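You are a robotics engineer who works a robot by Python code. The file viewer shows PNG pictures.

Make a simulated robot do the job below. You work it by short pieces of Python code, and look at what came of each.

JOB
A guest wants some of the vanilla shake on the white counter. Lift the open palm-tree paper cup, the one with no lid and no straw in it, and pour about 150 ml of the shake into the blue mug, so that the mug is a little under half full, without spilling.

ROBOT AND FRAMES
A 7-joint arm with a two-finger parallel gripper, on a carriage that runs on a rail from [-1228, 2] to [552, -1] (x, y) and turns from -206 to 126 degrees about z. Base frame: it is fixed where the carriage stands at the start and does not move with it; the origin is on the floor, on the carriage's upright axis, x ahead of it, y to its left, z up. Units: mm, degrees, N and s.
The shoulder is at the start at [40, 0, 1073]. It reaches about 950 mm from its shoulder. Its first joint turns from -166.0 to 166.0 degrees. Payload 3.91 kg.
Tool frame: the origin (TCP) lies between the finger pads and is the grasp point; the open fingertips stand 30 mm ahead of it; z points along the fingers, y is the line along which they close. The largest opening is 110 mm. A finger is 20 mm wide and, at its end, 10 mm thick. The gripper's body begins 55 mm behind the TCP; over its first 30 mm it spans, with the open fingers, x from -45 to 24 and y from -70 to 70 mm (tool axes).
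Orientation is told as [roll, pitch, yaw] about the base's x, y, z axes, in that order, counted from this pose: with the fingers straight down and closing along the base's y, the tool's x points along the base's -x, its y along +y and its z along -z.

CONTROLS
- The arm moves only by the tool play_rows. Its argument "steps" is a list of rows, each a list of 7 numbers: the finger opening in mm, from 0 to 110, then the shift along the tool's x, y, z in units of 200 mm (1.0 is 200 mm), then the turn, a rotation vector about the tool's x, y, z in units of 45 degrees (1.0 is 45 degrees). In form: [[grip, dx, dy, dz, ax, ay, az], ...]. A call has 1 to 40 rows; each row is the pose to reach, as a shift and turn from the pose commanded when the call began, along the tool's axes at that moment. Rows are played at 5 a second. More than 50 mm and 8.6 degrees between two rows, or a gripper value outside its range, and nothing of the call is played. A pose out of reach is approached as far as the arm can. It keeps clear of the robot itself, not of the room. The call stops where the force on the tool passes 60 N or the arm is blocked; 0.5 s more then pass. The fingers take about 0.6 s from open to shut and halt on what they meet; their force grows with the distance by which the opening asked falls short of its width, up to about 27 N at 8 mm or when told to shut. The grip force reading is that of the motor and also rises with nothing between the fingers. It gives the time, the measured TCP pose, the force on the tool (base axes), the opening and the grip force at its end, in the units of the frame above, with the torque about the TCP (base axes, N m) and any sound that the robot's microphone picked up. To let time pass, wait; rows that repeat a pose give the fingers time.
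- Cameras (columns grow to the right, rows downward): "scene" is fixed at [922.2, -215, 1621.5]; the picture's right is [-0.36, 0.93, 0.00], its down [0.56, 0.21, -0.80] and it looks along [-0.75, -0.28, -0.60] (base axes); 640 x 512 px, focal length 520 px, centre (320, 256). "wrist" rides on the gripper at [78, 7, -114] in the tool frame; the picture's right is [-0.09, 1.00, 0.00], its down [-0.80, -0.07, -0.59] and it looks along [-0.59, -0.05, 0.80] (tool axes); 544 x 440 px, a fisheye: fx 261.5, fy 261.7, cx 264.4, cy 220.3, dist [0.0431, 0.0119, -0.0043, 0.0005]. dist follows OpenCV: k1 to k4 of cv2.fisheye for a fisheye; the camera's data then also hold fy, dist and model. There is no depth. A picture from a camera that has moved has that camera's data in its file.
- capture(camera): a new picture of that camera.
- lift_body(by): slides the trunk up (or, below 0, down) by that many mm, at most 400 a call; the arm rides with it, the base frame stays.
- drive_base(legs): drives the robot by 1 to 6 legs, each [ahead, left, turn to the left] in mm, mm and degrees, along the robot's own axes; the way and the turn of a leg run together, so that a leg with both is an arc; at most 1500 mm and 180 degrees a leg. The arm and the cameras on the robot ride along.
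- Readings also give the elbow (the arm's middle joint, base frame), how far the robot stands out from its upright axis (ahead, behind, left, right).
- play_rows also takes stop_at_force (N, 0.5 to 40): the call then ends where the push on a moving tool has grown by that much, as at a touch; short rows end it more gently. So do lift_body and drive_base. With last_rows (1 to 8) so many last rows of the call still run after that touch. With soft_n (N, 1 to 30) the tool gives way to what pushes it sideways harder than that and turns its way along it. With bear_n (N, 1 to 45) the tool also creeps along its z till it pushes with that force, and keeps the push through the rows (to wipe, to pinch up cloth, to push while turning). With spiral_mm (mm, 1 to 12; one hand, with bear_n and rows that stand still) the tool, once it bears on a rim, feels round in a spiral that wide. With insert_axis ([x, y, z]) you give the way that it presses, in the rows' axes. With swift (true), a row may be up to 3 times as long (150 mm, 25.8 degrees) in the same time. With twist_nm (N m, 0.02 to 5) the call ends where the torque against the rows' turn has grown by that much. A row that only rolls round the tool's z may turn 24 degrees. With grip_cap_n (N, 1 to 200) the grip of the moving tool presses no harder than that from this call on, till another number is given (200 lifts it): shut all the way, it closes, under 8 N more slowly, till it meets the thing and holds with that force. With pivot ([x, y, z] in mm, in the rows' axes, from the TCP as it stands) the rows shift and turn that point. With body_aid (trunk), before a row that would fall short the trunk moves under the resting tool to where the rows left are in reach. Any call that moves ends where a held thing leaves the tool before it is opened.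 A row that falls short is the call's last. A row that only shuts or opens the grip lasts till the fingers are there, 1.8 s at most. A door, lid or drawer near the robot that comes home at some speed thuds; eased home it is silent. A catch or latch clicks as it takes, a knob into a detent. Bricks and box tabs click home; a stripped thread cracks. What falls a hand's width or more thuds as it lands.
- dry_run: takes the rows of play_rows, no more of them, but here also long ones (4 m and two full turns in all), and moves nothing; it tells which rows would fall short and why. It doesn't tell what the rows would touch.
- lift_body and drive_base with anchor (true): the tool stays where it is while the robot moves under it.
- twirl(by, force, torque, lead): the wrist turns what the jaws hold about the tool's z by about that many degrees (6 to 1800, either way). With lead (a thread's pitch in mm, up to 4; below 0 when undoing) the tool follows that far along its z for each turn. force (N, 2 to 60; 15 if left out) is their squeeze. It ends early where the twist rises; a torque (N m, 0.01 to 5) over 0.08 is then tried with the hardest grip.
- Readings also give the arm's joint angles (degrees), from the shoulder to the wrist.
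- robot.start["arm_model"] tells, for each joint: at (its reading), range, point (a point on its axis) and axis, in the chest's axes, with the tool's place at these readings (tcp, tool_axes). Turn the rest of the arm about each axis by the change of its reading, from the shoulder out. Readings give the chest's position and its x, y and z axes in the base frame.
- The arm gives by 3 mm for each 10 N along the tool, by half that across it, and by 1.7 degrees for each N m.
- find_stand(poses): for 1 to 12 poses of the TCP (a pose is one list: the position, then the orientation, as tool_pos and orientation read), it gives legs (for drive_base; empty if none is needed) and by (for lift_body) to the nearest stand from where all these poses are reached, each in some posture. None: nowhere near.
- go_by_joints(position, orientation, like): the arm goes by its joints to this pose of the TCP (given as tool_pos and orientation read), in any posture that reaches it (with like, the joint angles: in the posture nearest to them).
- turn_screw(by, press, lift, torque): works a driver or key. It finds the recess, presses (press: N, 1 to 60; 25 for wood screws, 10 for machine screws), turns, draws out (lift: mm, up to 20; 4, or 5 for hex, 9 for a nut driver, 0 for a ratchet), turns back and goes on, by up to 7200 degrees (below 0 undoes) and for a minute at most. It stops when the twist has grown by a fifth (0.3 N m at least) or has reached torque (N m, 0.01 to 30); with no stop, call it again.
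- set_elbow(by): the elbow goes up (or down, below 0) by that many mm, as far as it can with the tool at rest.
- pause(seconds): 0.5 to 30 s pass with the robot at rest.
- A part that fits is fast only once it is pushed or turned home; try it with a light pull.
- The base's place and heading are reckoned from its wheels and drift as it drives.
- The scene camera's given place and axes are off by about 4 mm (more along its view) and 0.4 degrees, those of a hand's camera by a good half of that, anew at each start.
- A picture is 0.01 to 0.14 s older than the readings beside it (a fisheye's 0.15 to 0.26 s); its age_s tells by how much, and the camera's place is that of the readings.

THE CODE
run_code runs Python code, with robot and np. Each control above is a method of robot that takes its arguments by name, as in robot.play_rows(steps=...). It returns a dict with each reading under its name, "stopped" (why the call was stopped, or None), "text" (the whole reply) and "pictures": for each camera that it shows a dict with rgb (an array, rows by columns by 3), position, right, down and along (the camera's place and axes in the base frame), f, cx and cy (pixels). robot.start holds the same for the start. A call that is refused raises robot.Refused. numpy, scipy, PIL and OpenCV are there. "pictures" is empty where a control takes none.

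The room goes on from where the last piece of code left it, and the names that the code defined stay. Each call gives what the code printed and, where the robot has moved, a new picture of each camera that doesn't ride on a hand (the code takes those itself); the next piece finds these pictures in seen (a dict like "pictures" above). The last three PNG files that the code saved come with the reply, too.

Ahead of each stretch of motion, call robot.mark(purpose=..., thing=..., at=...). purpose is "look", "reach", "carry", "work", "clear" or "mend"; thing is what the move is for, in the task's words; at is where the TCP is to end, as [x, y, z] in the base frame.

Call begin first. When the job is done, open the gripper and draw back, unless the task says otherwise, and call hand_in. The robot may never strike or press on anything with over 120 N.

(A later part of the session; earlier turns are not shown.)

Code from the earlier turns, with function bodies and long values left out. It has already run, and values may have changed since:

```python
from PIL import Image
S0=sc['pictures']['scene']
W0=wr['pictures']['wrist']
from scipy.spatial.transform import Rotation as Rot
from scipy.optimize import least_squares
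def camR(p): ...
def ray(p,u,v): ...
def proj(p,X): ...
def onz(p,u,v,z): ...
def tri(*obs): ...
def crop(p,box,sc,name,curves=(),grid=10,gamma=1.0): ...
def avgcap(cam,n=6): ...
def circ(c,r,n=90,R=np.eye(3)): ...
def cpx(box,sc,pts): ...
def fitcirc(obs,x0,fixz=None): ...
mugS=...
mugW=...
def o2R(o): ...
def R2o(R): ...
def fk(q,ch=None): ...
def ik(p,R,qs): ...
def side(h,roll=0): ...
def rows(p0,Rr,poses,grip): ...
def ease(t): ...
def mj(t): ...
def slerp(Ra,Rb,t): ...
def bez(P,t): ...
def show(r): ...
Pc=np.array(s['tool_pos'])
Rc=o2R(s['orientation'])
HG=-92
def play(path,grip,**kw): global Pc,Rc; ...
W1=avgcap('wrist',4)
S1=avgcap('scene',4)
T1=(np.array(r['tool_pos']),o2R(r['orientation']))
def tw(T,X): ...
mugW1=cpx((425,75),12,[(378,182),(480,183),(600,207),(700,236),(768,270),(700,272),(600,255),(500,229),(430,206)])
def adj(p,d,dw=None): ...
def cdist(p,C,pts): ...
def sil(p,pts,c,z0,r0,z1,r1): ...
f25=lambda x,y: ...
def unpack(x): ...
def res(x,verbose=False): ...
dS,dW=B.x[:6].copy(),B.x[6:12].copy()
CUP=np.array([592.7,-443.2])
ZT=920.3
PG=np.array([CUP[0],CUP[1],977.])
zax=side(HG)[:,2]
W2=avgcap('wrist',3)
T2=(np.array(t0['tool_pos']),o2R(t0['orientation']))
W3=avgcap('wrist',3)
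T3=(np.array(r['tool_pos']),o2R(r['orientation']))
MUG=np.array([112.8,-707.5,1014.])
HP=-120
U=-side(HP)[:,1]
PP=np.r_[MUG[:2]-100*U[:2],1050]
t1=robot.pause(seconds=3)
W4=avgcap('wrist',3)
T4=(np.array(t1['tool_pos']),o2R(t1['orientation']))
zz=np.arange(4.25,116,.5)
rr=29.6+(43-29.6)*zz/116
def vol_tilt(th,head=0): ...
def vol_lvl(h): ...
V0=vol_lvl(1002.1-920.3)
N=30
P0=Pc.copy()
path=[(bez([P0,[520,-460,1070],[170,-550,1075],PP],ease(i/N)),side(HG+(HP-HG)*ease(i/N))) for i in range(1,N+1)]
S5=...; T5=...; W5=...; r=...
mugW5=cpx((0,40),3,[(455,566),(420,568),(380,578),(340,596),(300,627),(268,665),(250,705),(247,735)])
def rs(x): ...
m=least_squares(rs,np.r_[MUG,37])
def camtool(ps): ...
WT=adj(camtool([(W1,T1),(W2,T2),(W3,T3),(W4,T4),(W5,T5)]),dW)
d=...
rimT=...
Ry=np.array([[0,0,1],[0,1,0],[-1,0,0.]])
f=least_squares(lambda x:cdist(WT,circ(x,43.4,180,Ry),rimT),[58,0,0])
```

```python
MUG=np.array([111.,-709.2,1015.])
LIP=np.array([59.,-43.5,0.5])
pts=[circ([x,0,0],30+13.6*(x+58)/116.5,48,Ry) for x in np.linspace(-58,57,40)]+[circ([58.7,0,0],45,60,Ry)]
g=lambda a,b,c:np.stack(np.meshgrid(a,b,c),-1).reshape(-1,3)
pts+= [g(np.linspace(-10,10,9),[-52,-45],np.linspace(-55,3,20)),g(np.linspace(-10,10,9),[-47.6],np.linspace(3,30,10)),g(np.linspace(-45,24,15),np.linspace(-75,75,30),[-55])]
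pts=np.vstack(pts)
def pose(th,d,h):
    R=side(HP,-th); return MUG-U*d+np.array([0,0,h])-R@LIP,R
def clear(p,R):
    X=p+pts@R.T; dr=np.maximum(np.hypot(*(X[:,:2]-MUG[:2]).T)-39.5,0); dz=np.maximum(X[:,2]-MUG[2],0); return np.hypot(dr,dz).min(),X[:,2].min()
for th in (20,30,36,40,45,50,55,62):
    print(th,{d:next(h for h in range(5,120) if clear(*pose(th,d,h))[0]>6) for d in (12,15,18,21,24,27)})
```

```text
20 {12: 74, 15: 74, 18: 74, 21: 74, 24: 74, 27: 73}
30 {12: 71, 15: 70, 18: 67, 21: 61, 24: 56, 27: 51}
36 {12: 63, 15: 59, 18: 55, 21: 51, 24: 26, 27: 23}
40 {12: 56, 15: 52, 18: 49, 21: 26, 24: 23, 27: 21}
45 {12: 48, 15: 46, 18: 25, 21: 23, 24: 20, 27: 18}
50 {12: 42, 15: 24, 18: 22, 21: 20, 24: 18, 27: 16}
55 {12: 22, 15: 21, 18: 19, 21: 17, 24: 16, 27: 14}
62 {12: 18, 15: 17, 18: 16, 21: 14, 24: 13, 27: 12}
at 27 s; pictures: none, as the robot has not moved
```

```python
from scipy.interpolate import PchipInterpolator as PC
TH=[0,20,30,35,40,45,50,55,62,70]
fd=PC(TH,[56.5,42,30,24.5,21,19,17,15,14,14]); fh=PC(TH,[94,62,44,36,30,27,25,23,20,18])
pour=lambda th:pose(th,float(fd(th)),float(fh(th)))
print([(t,round(clear(*pour(t))[0],1)) for t in range(0,70,5)],pour(0)[0],Pc)
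robot.mark(purpose='work',thing='pour the shake into the blue mug',at=[round(float(v)) for v in pour(61)[0]])
N=14; off=Pc-pour(0)[0]
path=[]
for i in range(1,N+1):
    e=ease(i/N); p,R=pour(35*e); path.append((p+off*(1-e),R))
r=play(path,0); show(r)
t3=robot.pause(seconds=1.5); print(t3['mean force'])
def state(r):
    R=o2R(r['orientation']);L=np.array(r['tool_pos'])+R@LIP-MUG
    return 'tilt %.1f lip along %.1f across %.1f h %.1f'%(np.degrees(np.arccos(R[2,0])),L@U,L@side(HP)[:,2],L[2])
print(state(t3))
W6=avgcap('wrist',3); S6=avgcap('scene',3)
crop(adj(W6,dW),(0,20,400,320),3,'a.png',curves=[circ(MUG-[0,0,1],37.3,40)],grid=20,gamma=.7)
crop(adj(S6,dS),(200,140,340,280),7,'b.png',gamma=.7)
```

```text
[(0, np.float64(21.4)), (5, np.float64(20.8)), (10, np.float64(17.3)), (15, np.float64(16.5)), (20, np.float64(15.1)), (25, np.float64(11.0)), (30, np.float64(7.6)), (35, np.float64(6.1)), (40, np.float64(6.5)), (45, np.float64(8.1)), (50, np.float64(8.4)), (55, np.float64(8.5)), (60, np.float64(8.8)), (65, np.float64(10.1))] [  24.64745962 -658.7669873  1050.        ] [  26.19745962 -657.5        1050.        ]
{'stopped': None, 'time': 30.1, 'tool_pos': [30.3, -661.3, 1027.5], 'orientation': [89.9, 55.0, 149.8], 'contact_force': [0.2, 0.1, -2.0], 'moment': [-0.02, 0.0, 0.04], 'opening': 75.2, 'grasp_force': 8.5, 'joint angles': [66.1, 44.4, -16.7, 108.2, -131.9, 61.6, -47.4], 'elbow': [148.5, -268.6, 1318.0], "joints allow a turn about the tool's z of": [270.0, -210.0], 'trunk travel left (down, up)': [-518.0, 72.0], 'robot x, y, heading': [0.2, 0.4, -0.1], 'chest position': [-1.1, -0.7, 1073.8]}
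[-0.07, 0.05, -2.57]
tilt 35.0 lip along -24.5 across -0.4 h 35.5
at 32 s; pictures: scene, a.png, b.png
```

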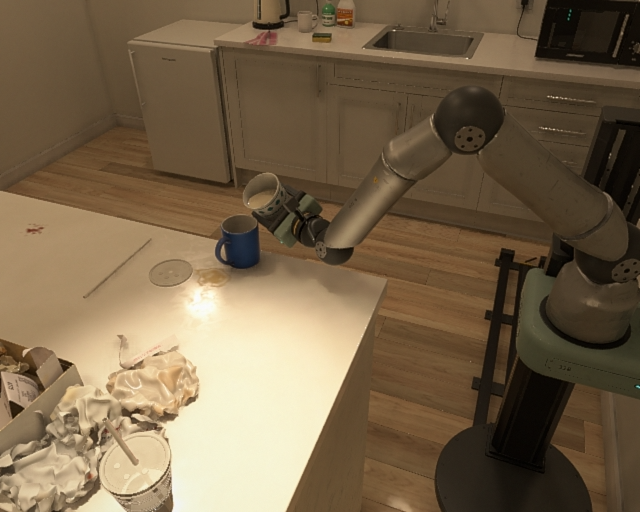

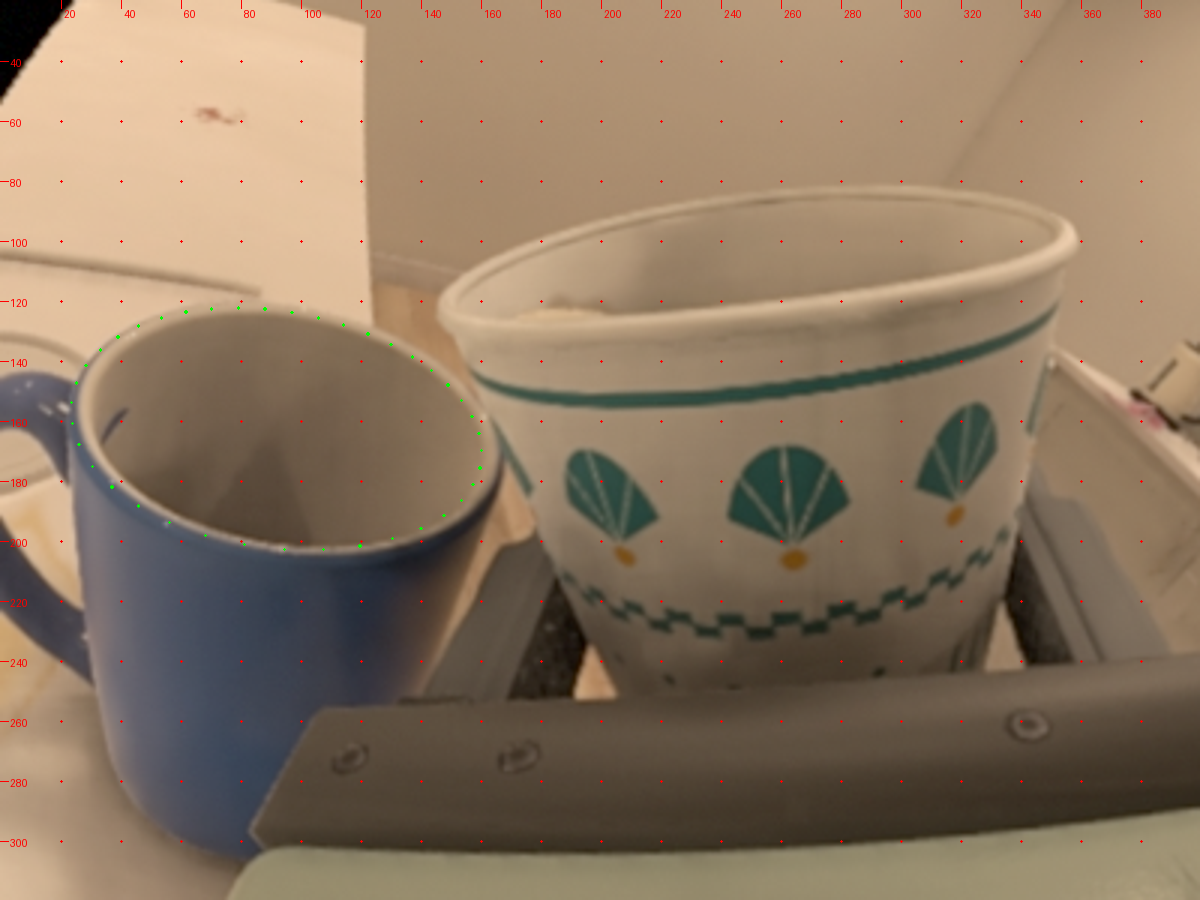

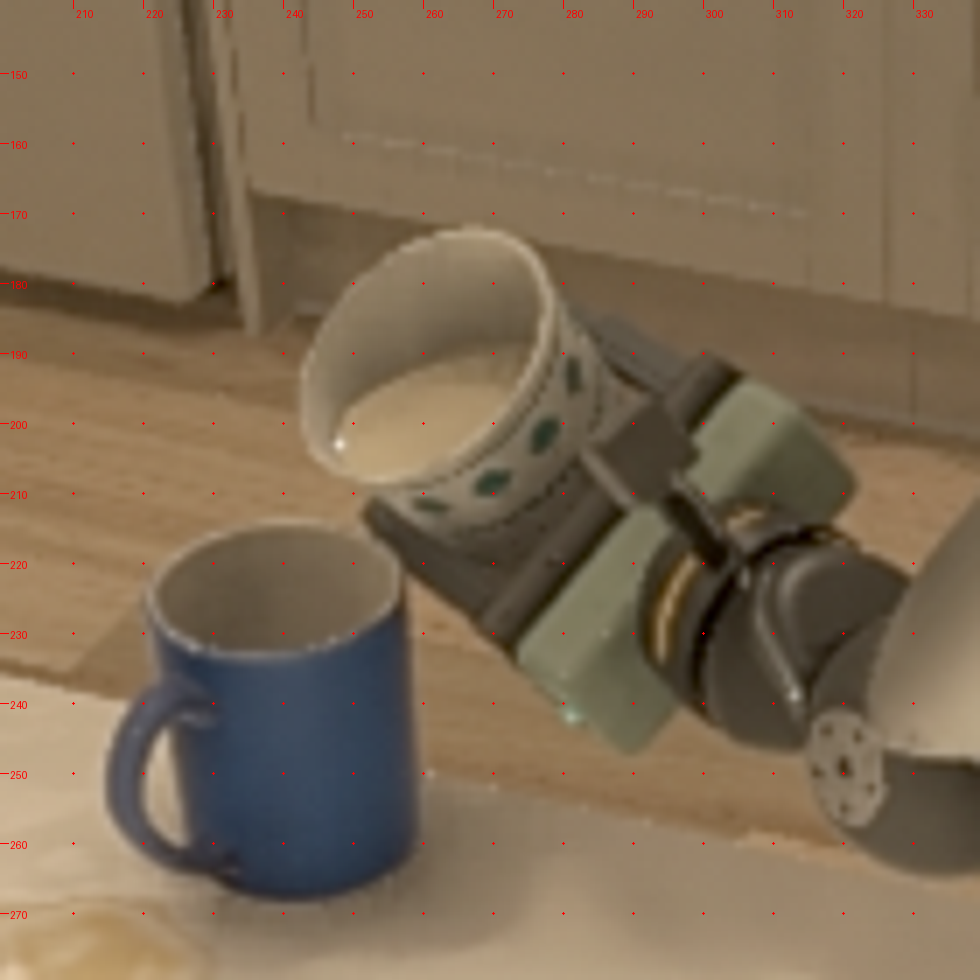

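```python
mugW6=cpx((0,20),3,[(76,402),(92,362),(138,326),(186,311),(240,305),(292,310),(345,322),(400,346),(450,382),(482,420),(491,455),(476,494),(440,522),(392,541),(325,551),(245,541),(170,516),(115,480),(86,440)])
def rs(x):
    C=circ(x[:3],x[3]); return np.r_[cdist(adj(S0,dS),C,mugS)*.5,cdist(adj(W1,dW),C,mugW1)*.5,cdist(adj(W5,dW),C,mugW5),cdist(adj(W6,dW),C,mugW6)]
m=least_squares(rs,np.r_[MUG,37]); print(m.x.round(1),m.fun.round(1))
assert np.linalg.norm(m.x[:2]-MUG[:2])<4
MUG=np.r_[m.x[:2],m.x[2]+1]
off=Pc-pour(35)[0]
def tilt_rows(a,b,N,off=np.zeros(3)):
    out=[]
    for i in range(1,N+1):
        p,R=pour(a+(b-a)*i/N); out.append((p+off*max(0,1-i/4),R))
    return out
log=[]
r=play(tilt_rows(35,55,22,off),0); print(r['time'],state(r),r['contact_force'])
Wa=robot.capture(camera='wrist')['pictures']['wrist']; Sa=robot.capture(camera='scene')['pictures']['scene']
for i in range(2):
    t=robot.pause(seconds=1.0); print(t['time'],t['mean force'],state(t))
Wb=robot.capture(camera='wrist')['pictures']['wrist']; Sb=robot.capture(camera='scene')['pictures']['scene']
crop(Wa,(0,0,300,240),3,'a.png',grid=0,gamma=.7); crop(Wb,(0,0,300,240),3,'b.png',grid=0,gamma=.7)
def strip(ps,box,sc,name,gamma=.7):
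    a=np.hstack([p['rgb'][box[1]:box[3],box[0]:box[2]] for p in ps]); a=(255*(a/255.)**gamma).astype(np.uint8)
    Image.fromarray(a).resize((a.shape[1]*sc,a.shape[0]*sc),Image.BICUBIC).save(name)
strip([Sa,Sb],(200,165,310,285),6,'c.png')
```

```text
[ 109.6 -710.9 1013.5   38.1] [-0.6 -0.7 -0.9 -0.6  0.   0.2  0.4  0.4  0.4  0.3 -0.1 -0.4  0.5  0.3
  0.3  0.3  0.1 -0.3 -0.2 -0.3 -0.3  0.1  0.3  0.6  0.9  0.4  0.  -0.2
 -0.   0.4  0.2  0.1 -0.1  0.2 -0.2 -0.2 -0.6 -1.  -0.2  0.2  0.2 -0.1
  0.2  0.8 -0.2 -0.4 -0.3 -0.5]
36.4 tilt 54.9 lip along -16.4 across 0.1 h 22.9 [-0.5, 0.4, -2.3]
37.4 [-0.06, 0.02, -2.05] tilt 55.0 lip along -16.3 across 0.6 h 22.3
38.4 [-0.26, 0.19, -2.21] tilt 54.8 lip along -16.5 across 0.6 h 22.8
at 38 s; pictures: scene, a.png, b.png, c.png
```

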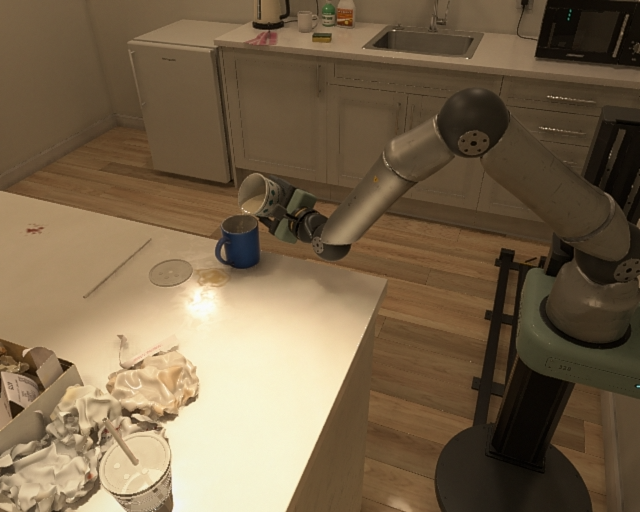

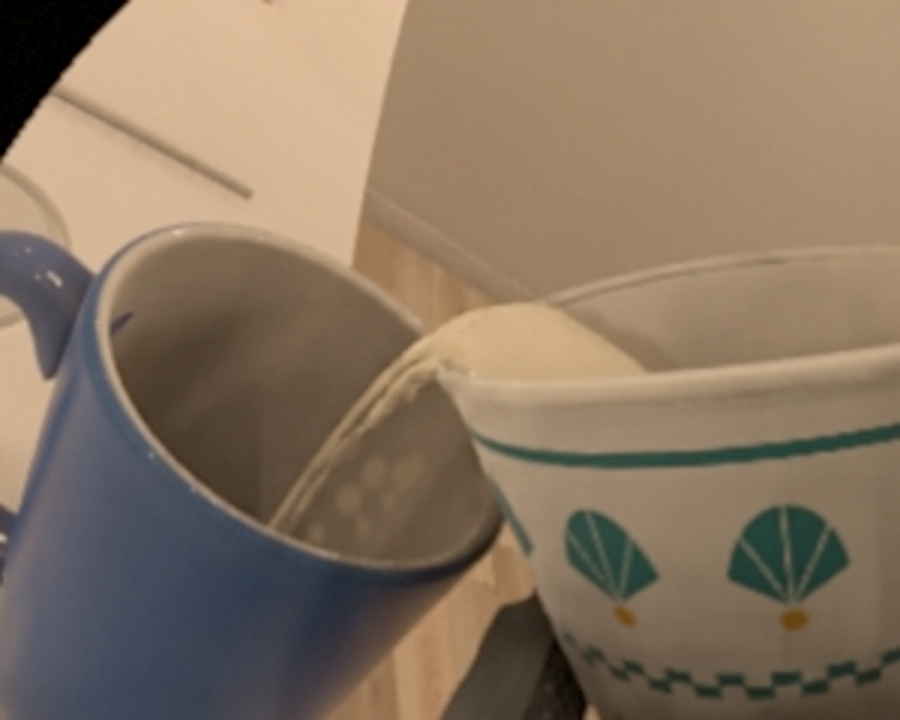

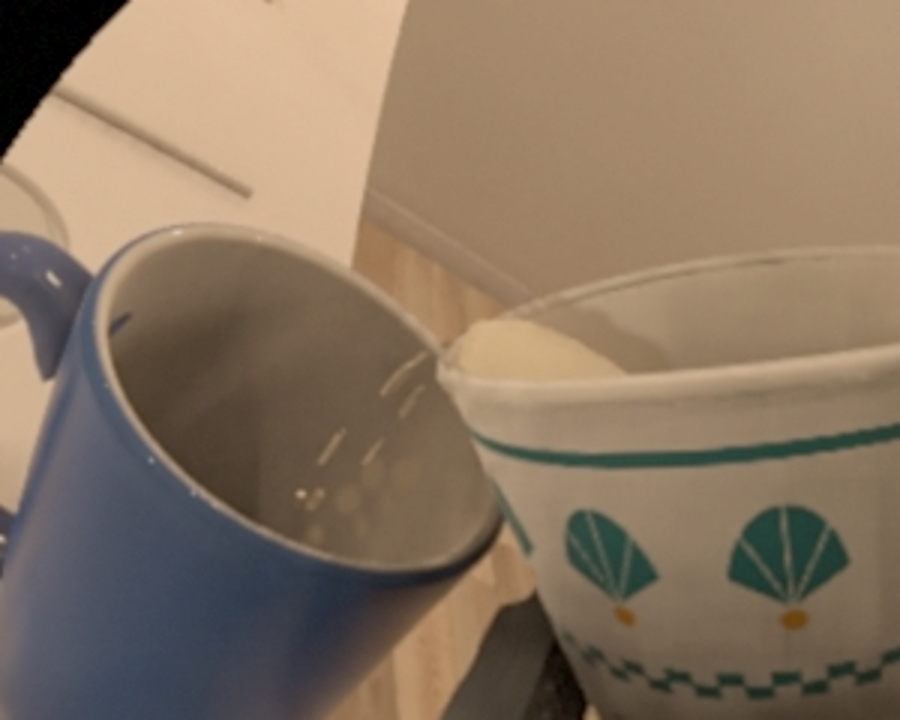

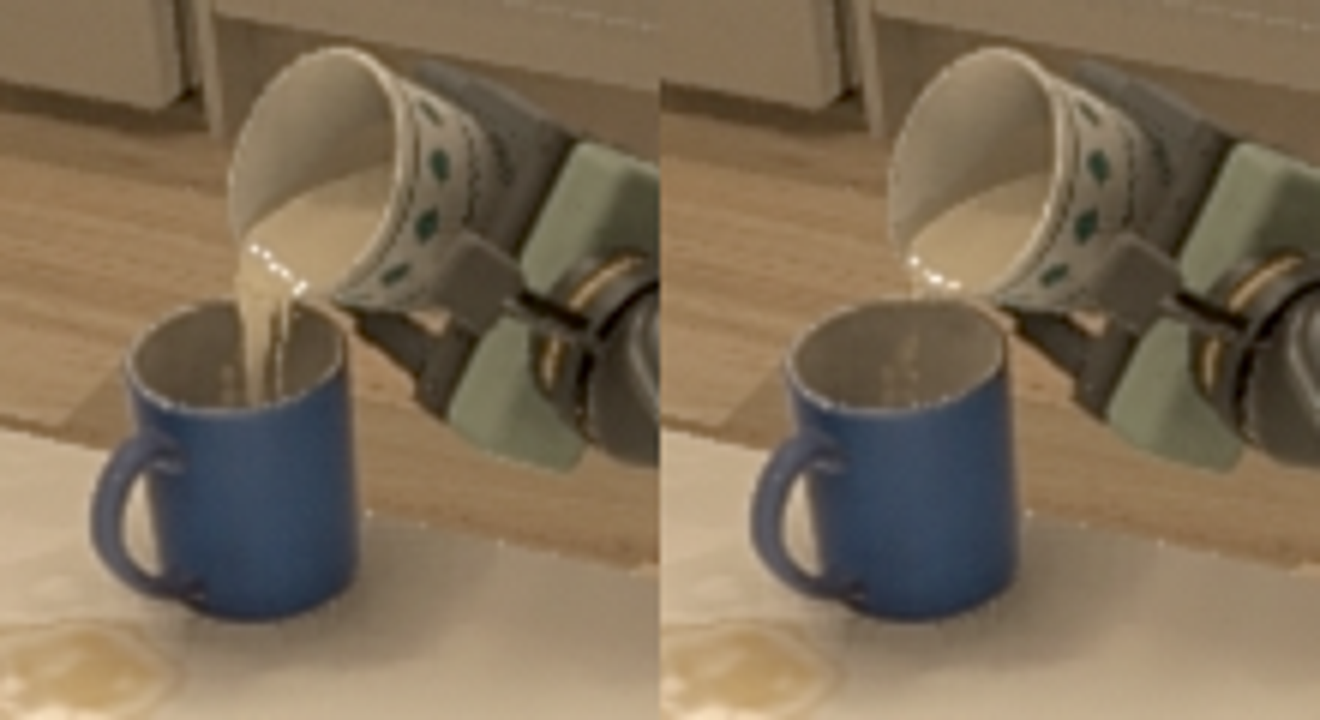

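```python
t=robot.pause(seconds=3); print(t['time'],t['mean force'],state(t),t['moment'])
W7=avgcap('wrist',3); S7=avgcap('scene',3)
def lvl_curve(th,head):
    t=np.radians(th); ph=np.linspace(0,2*np.pi,120); k=(43-29.6)/116
    H=116*np.cos(t)-43*np.sin(t)+head
    z=(H+29.6*np.cos(ph)*np.sin(t))/(np.cos(t)-k*np.cos(ph)*np.sin(t)); rad=29.6+k*z
    X=np.c_[z-116+59.5,-0.5-rad*np.cos(ph),0.8+rad*np.sin(ph)]; return X[(z<116)&(z>4)]
w=dict(WT,rgb=W7['rgb']); crop(w,(135,85,255,145),10,'a.png',curves=[lvl_curve(54.9,h)[:40] for h in(0,4)],gamma=.7)
w=dict(WT,rgb=W6['rgb']); crop(w,(135,85,255,145),10,'b.png',curves=[lvl_curve(35,h)[:40] for h in(-4,0)],gamma=.7)
print([ (h,round(vol_tilt(35,h))) for h in(-6,-5,-4,-3,-2)],[(h,round(vol_tilt(54.9,h))) for h in(0,1,2,3,4)])
crop(W7,(0,20,240,260),4,'c.png',gamma=.7,grid=20)
```

```text
44.6 [0.08, 0.1, -1.81] tilt 55.1 lip along -16.7 across 0.8 h 22.7 [-0.03, -0.03, 0.06]
[(-6, 283), (-5, 289), (-4, 295), (-3, 301), (-2, 307)] [(0, 192), (1, 199), (2, 207), (3, 214), (4, 222)]
at 45 s; pictures: scene, a.png, b.png, c.png
```

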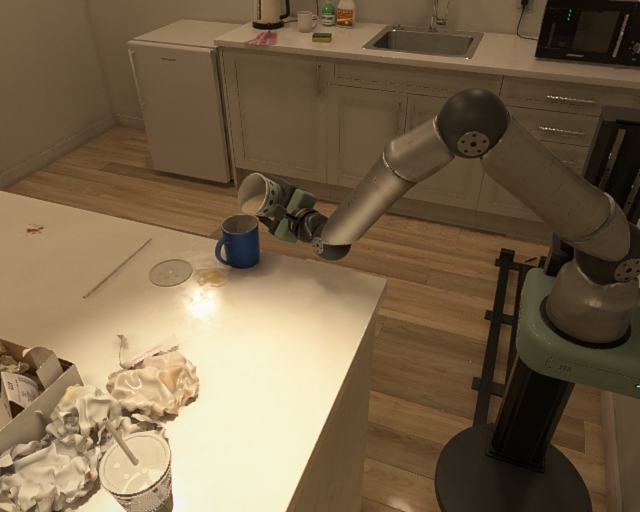

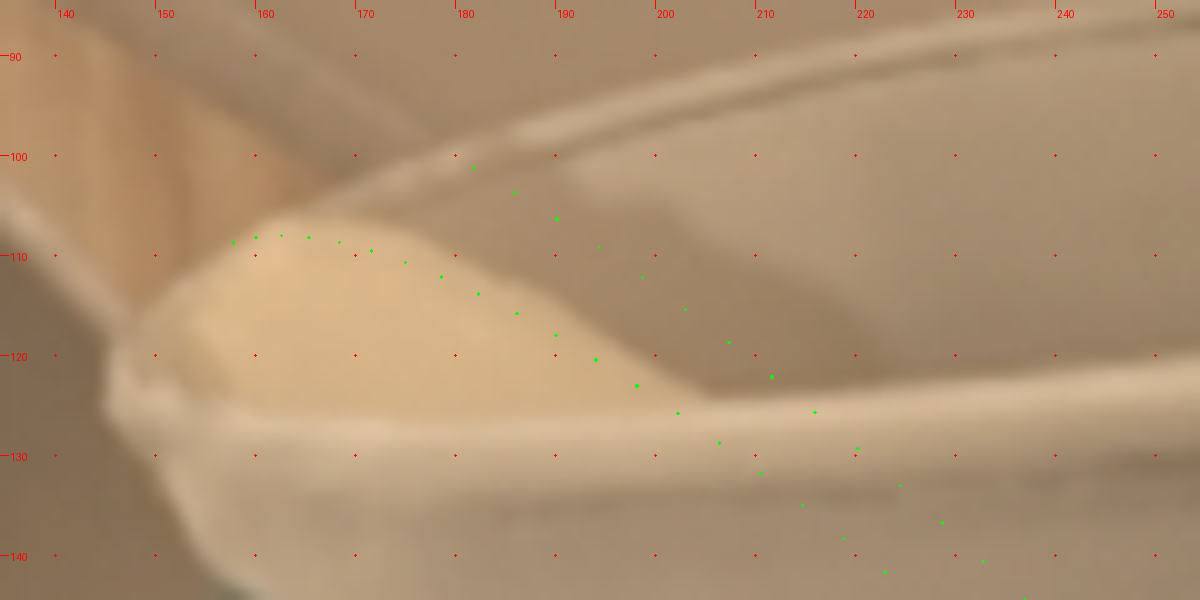

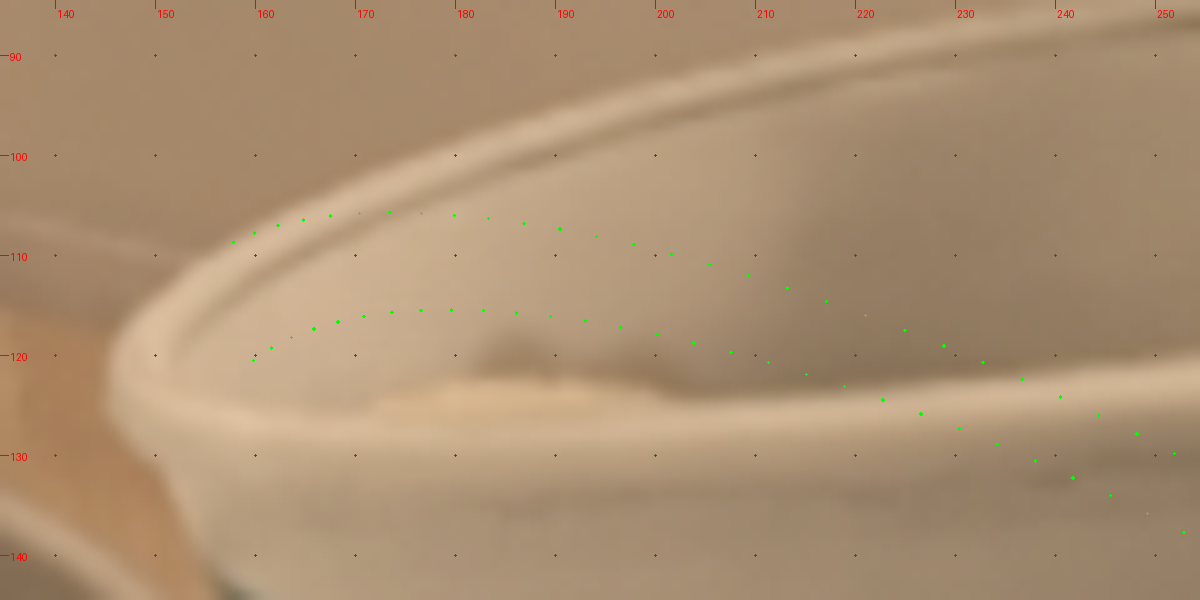

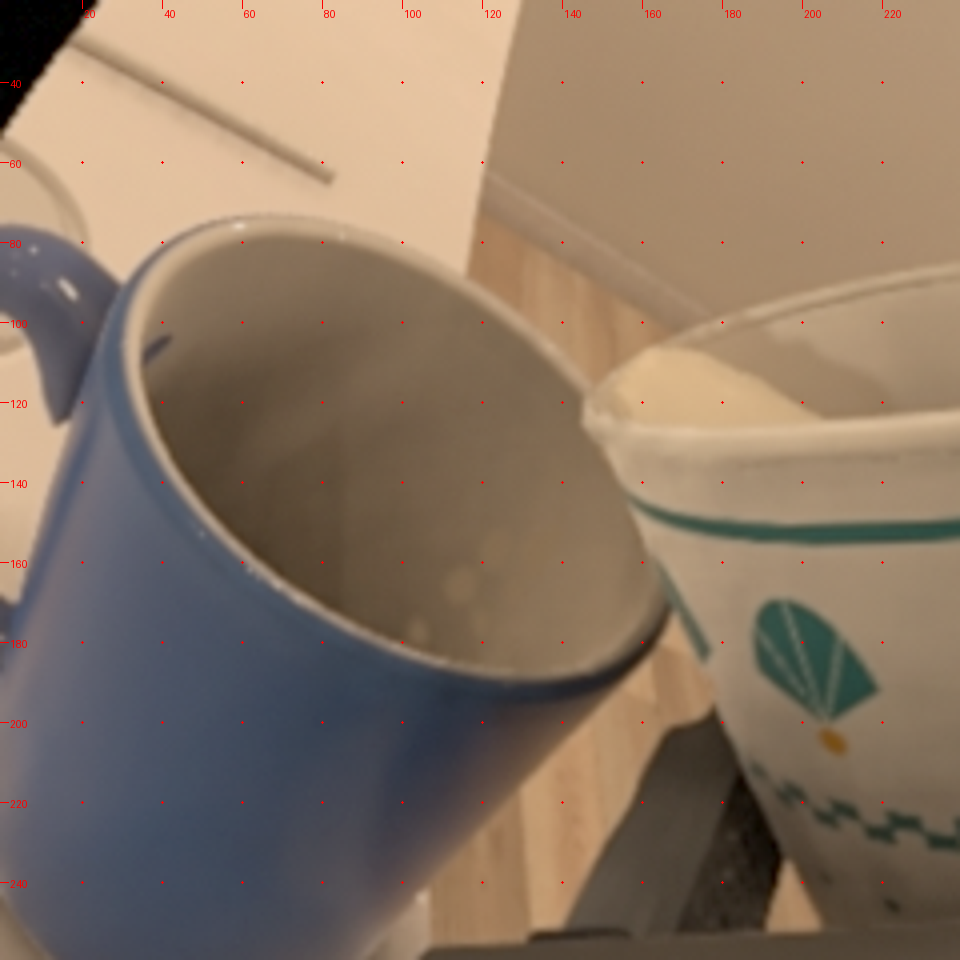

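```python
r=play(tilt_rows(55,63,11),0); print(r['time'],state(r),r['contact_force'])
Wa=robot.capture(camera='wrist')['pictures']['wrist']; Sa=robot.capture(camera='scene')['pictures']['scene']
t=robot.pause(seconds=2); print(t['time'],t['mean force'],state(t))
t=robot.pause(seconds=3); print(t['time'],t['mean force'],state(t))
W8=avgcap('wrist',3); S8=avgcap('scene',3)
w=dict(WT,rgb=W8['rgb']); crop(w,(135,85,255,145),10,'a.png',curves=[lvl_curve(63,h)[:40] for h in(0,4)],gamma=.7)
crop(adj(W8,dW),(10,50,190,210),6,'b.png',gamma=.7,grid=20,curves=[circ(MUG-[0,0,1],38.1,40)])
strip([Sa,S8],(200,165,310,285),6,'c.png')
print([(h,round(vol_tilt(63,h))) for h in(0,1,2,3,4)])
```

```text
48.7 tilt 62.8 lip along -13.8 across -0.3 h 20.4 [-0.7, -0.7, -1.5]
50.7 [-0.01, -0.18, -1.71] tilt 62.9 lip along -14.4 across -0.3 h 19.9
53.7 [-0.14, 0.14, -1.26] tilt 63.0 lip along -15.4 across 1.1 h 19.4
[(0, 121), (1, 128), (2, 136), (3, 143), (4, 151)]
at 54 s; pictures: scene, a.png, b.png, c.png
```

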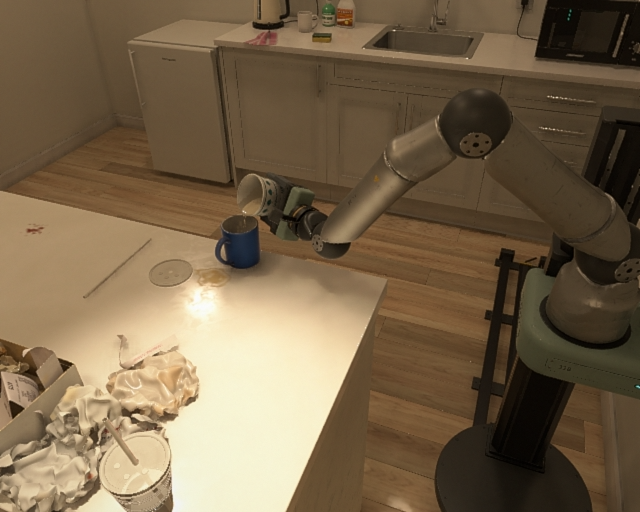

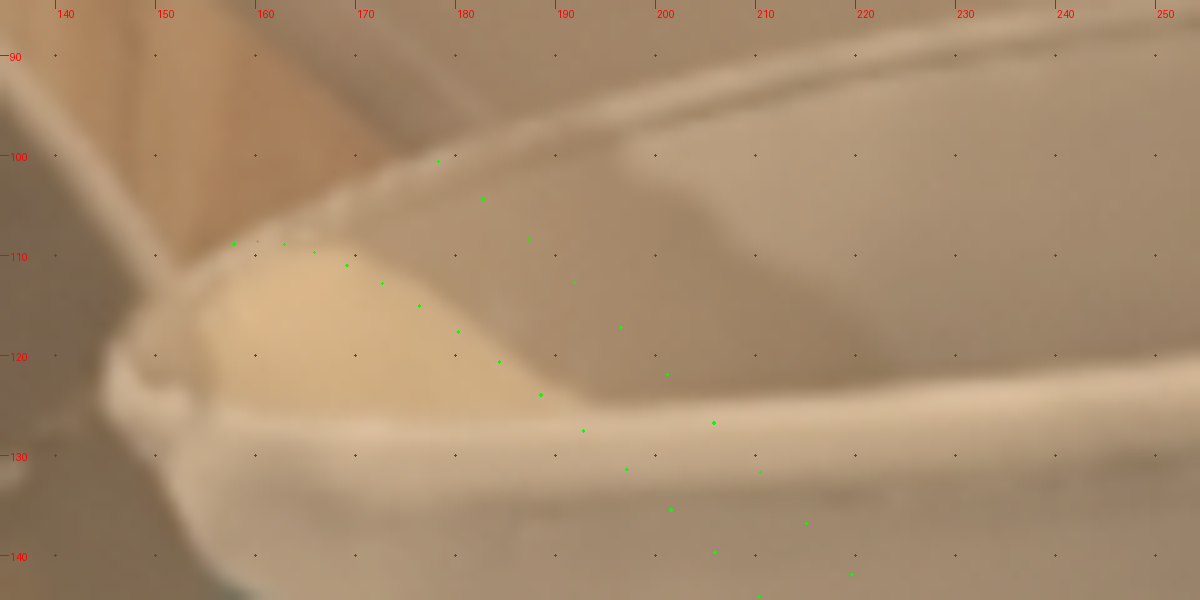

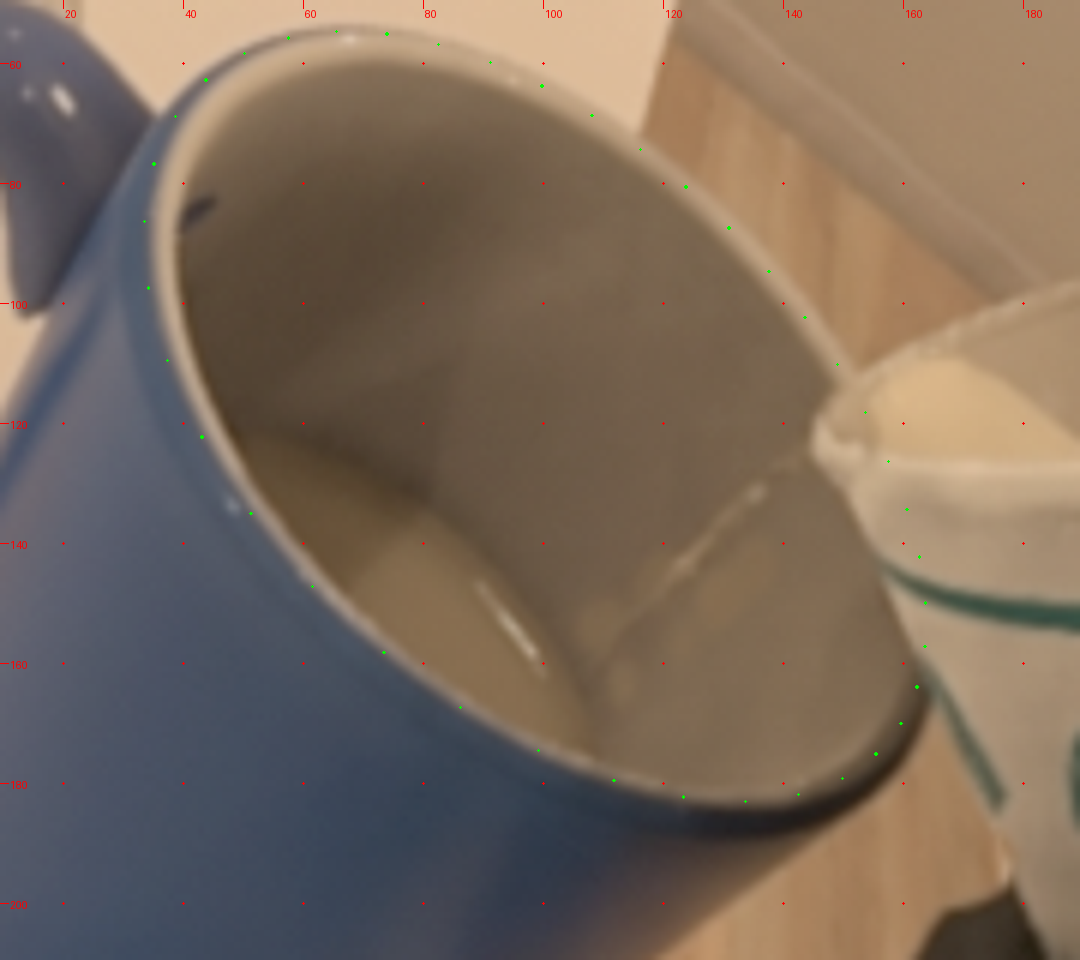

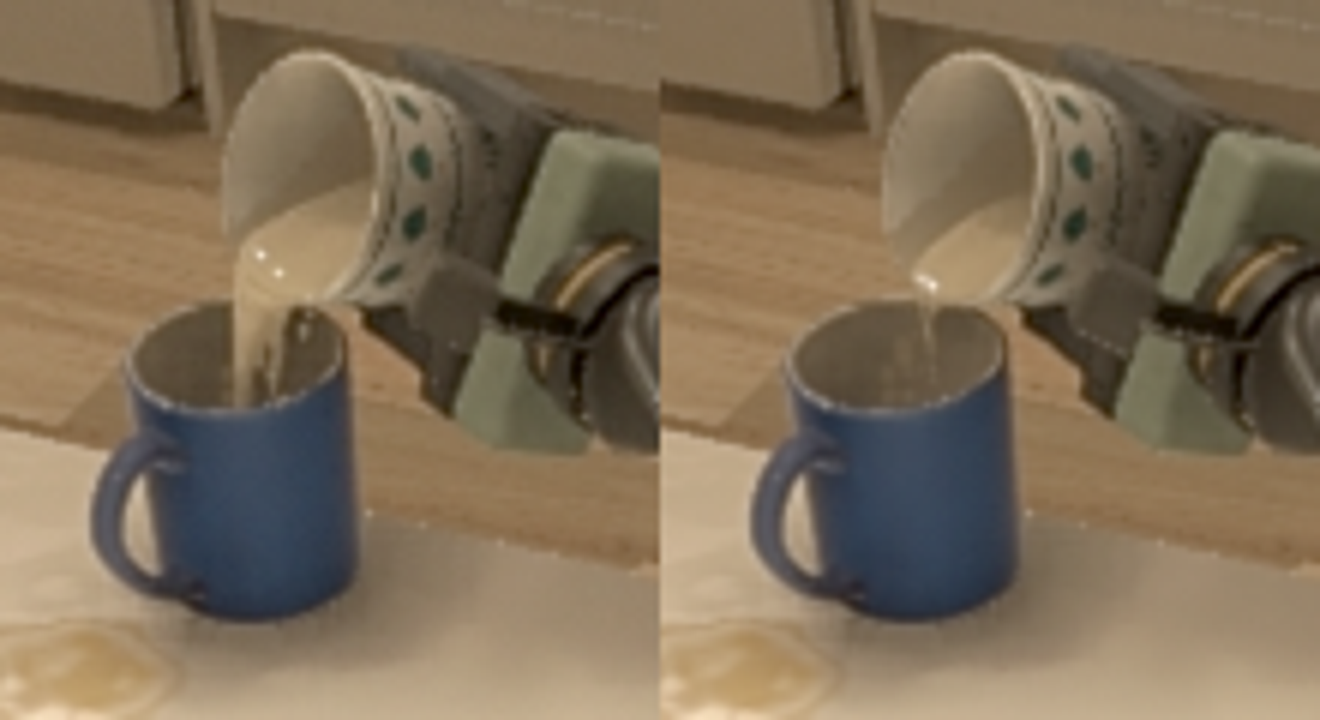

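```python
W9=avgcap('wrist',4); c=adj(W8,dW)
inner=cpx((10,50),6,[(176,240),(190,165),(240,100),(300,70),(380,60),(470,77),(560,112),(650,168),(740,255),(810,350),(205,385),(255,495),(330,597),(420,675),(520,737),(640,783),(740,798),(830,785),(890,735)])
f=least_squares(lambda x:cdist(c,circ([x[0],x[1],1013.3],x[2]),inner),[110,-710,36]); print(f.x.round(1),f.fun.round(1))
lv=cpx((10,50),6,[(250,432),(320,450),(380,478),(435,513),(490,565),(540,625),(575,690),(592,745)])
for rad in (f.x[2],f.x[2]-1,f.x[2]-2):
    g_=least_squares(lambda z:cdist(c,circ([f.x[0],f.x[1],z[0]],rad),lv),[965]); z=g_.x[0]
    print(round(rad,1),round(z,1),g_.fun.round(1),[(b,round(np.pi*rad**2*(z-ZT-b)/1000),round((z-ZT-b)/(1014.5-ZT-b),2)) for b in(4,6,8)])
crop(adj(W9,dW),(10,50,190,210),6,'b.png',gamma=.7,grid=0,curves=[circ([f.x[0],f.x[1],z],rad,40)])
```

```text
[ 108.5 -710.    36.6] [-0.3  0.1 -0.  -0.2  0.  -0.   0.5  0.9  0.1 -0.9 -0.9  0.2  1.   0.6
  0.1 -0.4 -0.4  0.2 -0.1]
36.6 964.5 [-0.2  0.2  0.3  0.6  0.2  0.3 -0.3 -1.2] [(4, 169, np.float64(0.45)), (6, 160, np.float64(0.43)), (8, 152, np.float64(0.42))]
35.6 965.4 [-0.1  0.2  0.3  0.5  0.1  0.2 -0.3 -1.1] [(4, 163, np.float64(0.46)), (6, 155, np.float64(0.44)), (8, 147, np.float64(0.43))]
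34.6 966.3 [ 0.1  0.2  0.2  0.4  0.   0.1 -0.2 -0.9] [(4, 158, np.float64(0.47)), (6, 150, np.float64(0.45)), (8, 143, np.float64(0.44))]
at 57 s; pictures: b.png
```

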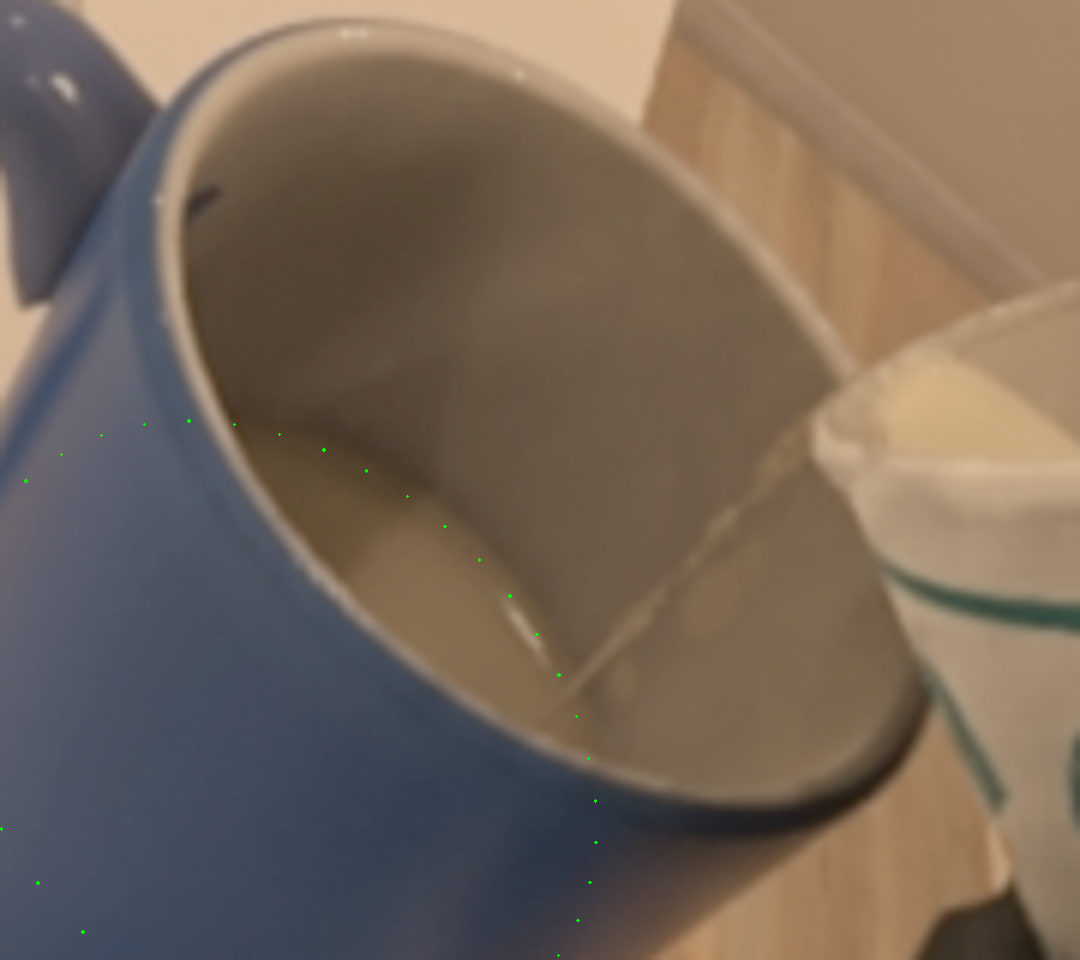

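```python
robot.mark(purpose='work',thing='tip the paper cup back upright over the blue mug',at=[round(float(v)) for v in pour(0)[0]])
ths=[61.5,59,56,53.5,51.5,50,48.7,47.5,46.3,45,43.5,41.5,39,35.5,31,25.5,19.5,13.5,8,3.7,1,0]
path=[]
for th in ths:
    p,R=pour(th); k=np.interp(th,[0,25,45,63],[0,1,1,0]); path.append((p+k*(np.array([0,0,2.])-U*1.0),R))
r=play(path,0); show(r)
t=robot.pause(seconds=2); print(t['mean force'])
W10=avgcap('wrist',2); S10=avgcap('scene',4)
strip([S5,S10],(190,150,320,310),5,'c.png')
Image.fromarray(W10['rgb']).resize((1088,880),Image.LANCZOS).save('a.png')
```

```text
{'stopped': None, 'time': 62.0, 'tool_pos': [23.5, -662.0, 1049.7], 'orientation': [141.8, 89.8, -158.3], 'contact_force': [0.0, -0.7, -2.6], 'moment': [0.0, -0.02, 0.01], 'opening': 74.9, 'grasp_force': 8.0, 'joint angles': [72.0, 40.7, -10.0, 108.9, -133.7, 63.2, -16.9], 'elbow': [119.0, -263.9, 1337.4], "joints allow a turn about the tool's z of": [230.0, -240.0], 'trunk travel left (down, up)': [-518.0, 72.0], 'robot x, y, heading': [0.2, 0.4, -0.1], 'chest position': [-0.4, 0.1, 1073.6]}
[-0.16, 0.02, -1.14]
at 64 s; pictures: scene, c.png, a.png
```

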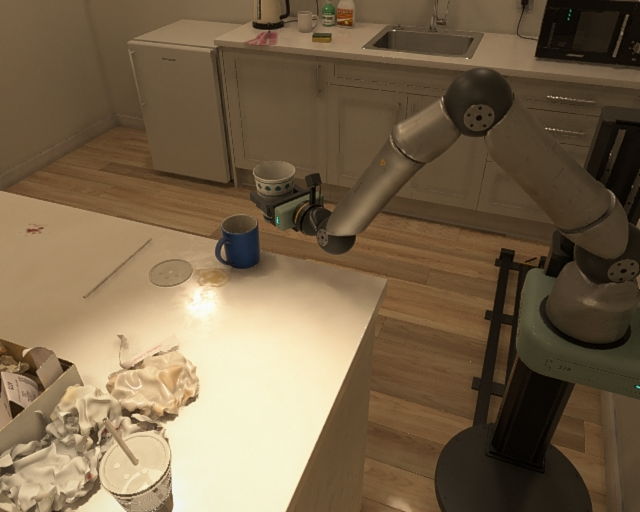

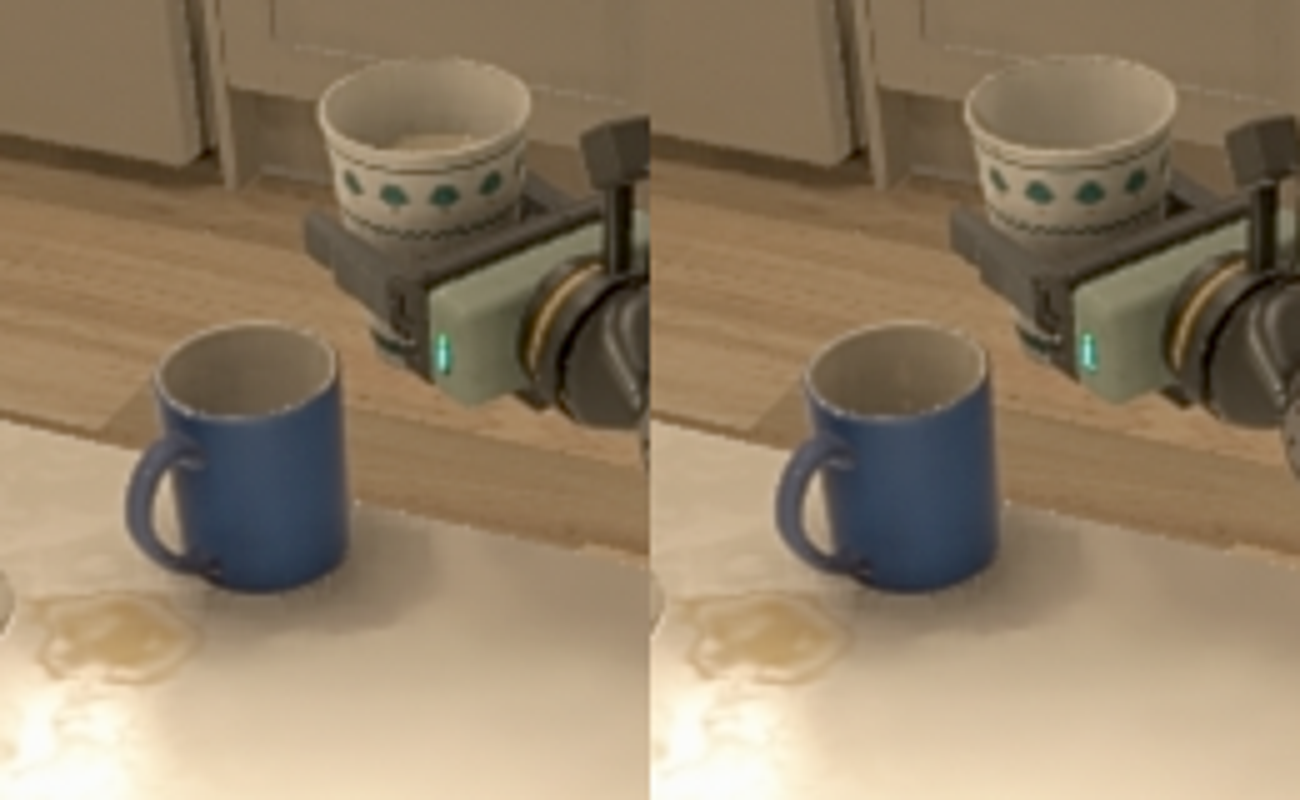

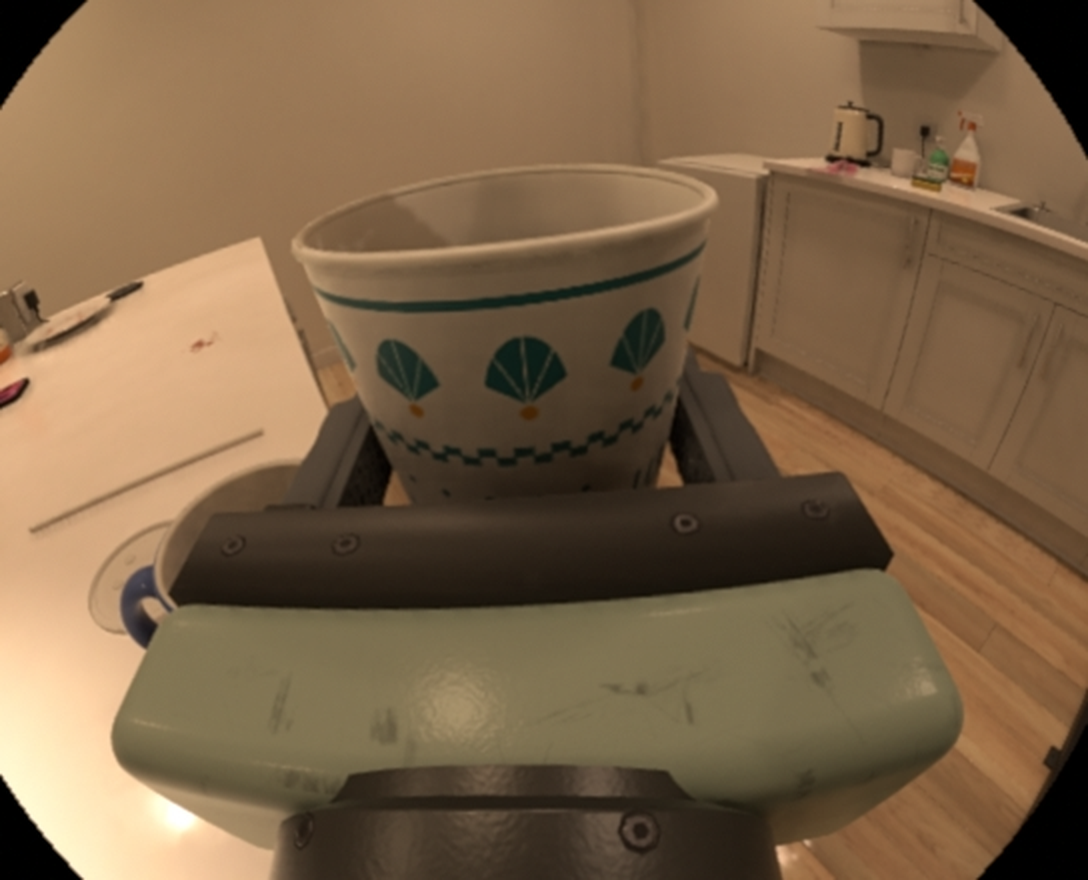

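```python
robot.mark(purpose='carry',thing='open palm-tree paper cup',at=[round(float(v)) for v in PG])
N=30; P0=Pc.copy(); PE=PG+np.array([0,0,6.])
path=[(bez([P0,[170,-535,1075],[PG[0],PG[1],1085],PE],ease(i/N)),side(HP+(HG-HP)*ease(min(1,i/(N-4))))) for i in range(1,N+1)]
print('clearance to mug',min(clear(*p)[0] for p in path))
assert min(clear(*p)[0] for p in path)>12
r=play(path,0); print(r['tool_pos'],r['contact_force'],r['stopped'])
if not r['stopped']:
    r=play([(PE-np.array([0,0,d]),side(HG)) for d in(1.5,3,4.3,5.4,6.3,7)],0,stop_at_force=4); show(r)
    t=robot.pause(seconds=0.8); print(t['mean force'],t['tool_pos'])
```

```text
clearance to mug 20.468452500287775
[592.8, -442.6, 983.9] [1.8, -0.1, -1.9] None
{'stopped': None, 'time': 71.7, 'tool_pos': [592.3, -444.5, 977.4], 'orientation': [-80.8, 90.0, 7.0], 'contact_force': [-0.2, 0.1, 2.2], 'moment': [0.04, -0.01, 0.0], 'opening': 74.9, 'grasp_force': 8.5, 'joint angles': [29.9, 60.7, 10.7, 79.9, -113.2, 82.5, -40.1], 'elbow': [348.4, -168.9, 1223.8], "joints allow a turn about the tool's z of": [240.0, -130.0], 'trunk travel left (down, up)': [-518.0, 72.0], 'robot x, y, heading': [0.2, 0.4, -0.1], 'chest position': [-0.5, 0.2, 1073.9]}
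[-0.19, 0.27, 2.33] [592.3, -444.6, 977.4]
at 73 s; pictures: scene
```

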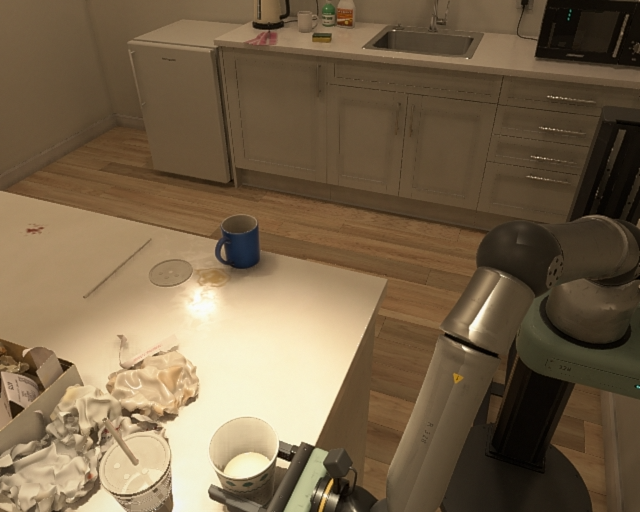

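```python
PF=np.array([598,-300,1040.])
robot.mark(purpose='clear',thing='open palm-tree paper cup',at=[float(v) for v in PF])
P0=Pc.copy()
r=play([(P0,side(HG))],110); print(r['opening'])
assert r['opening']>100
N=10
r=play([(bez([P0,P0-zax*90,PF],ease(i/N)),side(HG)) for i in range(1,N+1)],110); show(r)
W11=avgcap('wrist',2); S11=avgcap('scene',4)
Image.fromarray(W11['rgb']).resize((1088,880),Image.LANCZOS).save('a.png')
crop(adj(S11,dS),(200,405,290,512),8,'b.png',gamma=2.5,grid=0,curves=[circ([*CUP,1034.7],43.4,40),circ([*CUP,ZT+42],29.6+13.4*42/116,40)])
strip([S1,S11],(0,180,400,512),2,'c.png',gamma=1)
print([(h,round(vol_lvl(h))) for h in(38,40,42,44,46)])
```

```text
110.0
{'stopped': None, 'time': 75.5, 'tool_pos': [596.9, -299.9, 1040.1], 'orientation': [-25.4, 90.1, 62.6], 'contact_force': [0.2, -0.7, 1.3], 'moment': [-0.03, 0.01, -0.01], 'opening': 110.0, 'grasp_force': 0.0, 'joint angles': [21.1, 50.6, 16.7, 90.9, -104.6, 94.4, -41.2], 'elbow': [340.0, -104.9, 1288.1], "joints allow a turn about the tool's z of": [220.0, -130.0], 'trunk travel left (down, up)': [-518.0, 72.0], 'robot x, y, heading': [0.2, 0.4, -0.1], 'chest position': [-0.5, 0.1, 1073.3]}
[(38, 110), (40, 117), (42, 124), (44, 132), (46, 140)]
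at 76 s; pictures: scene, a.png, b.png, c.png
```

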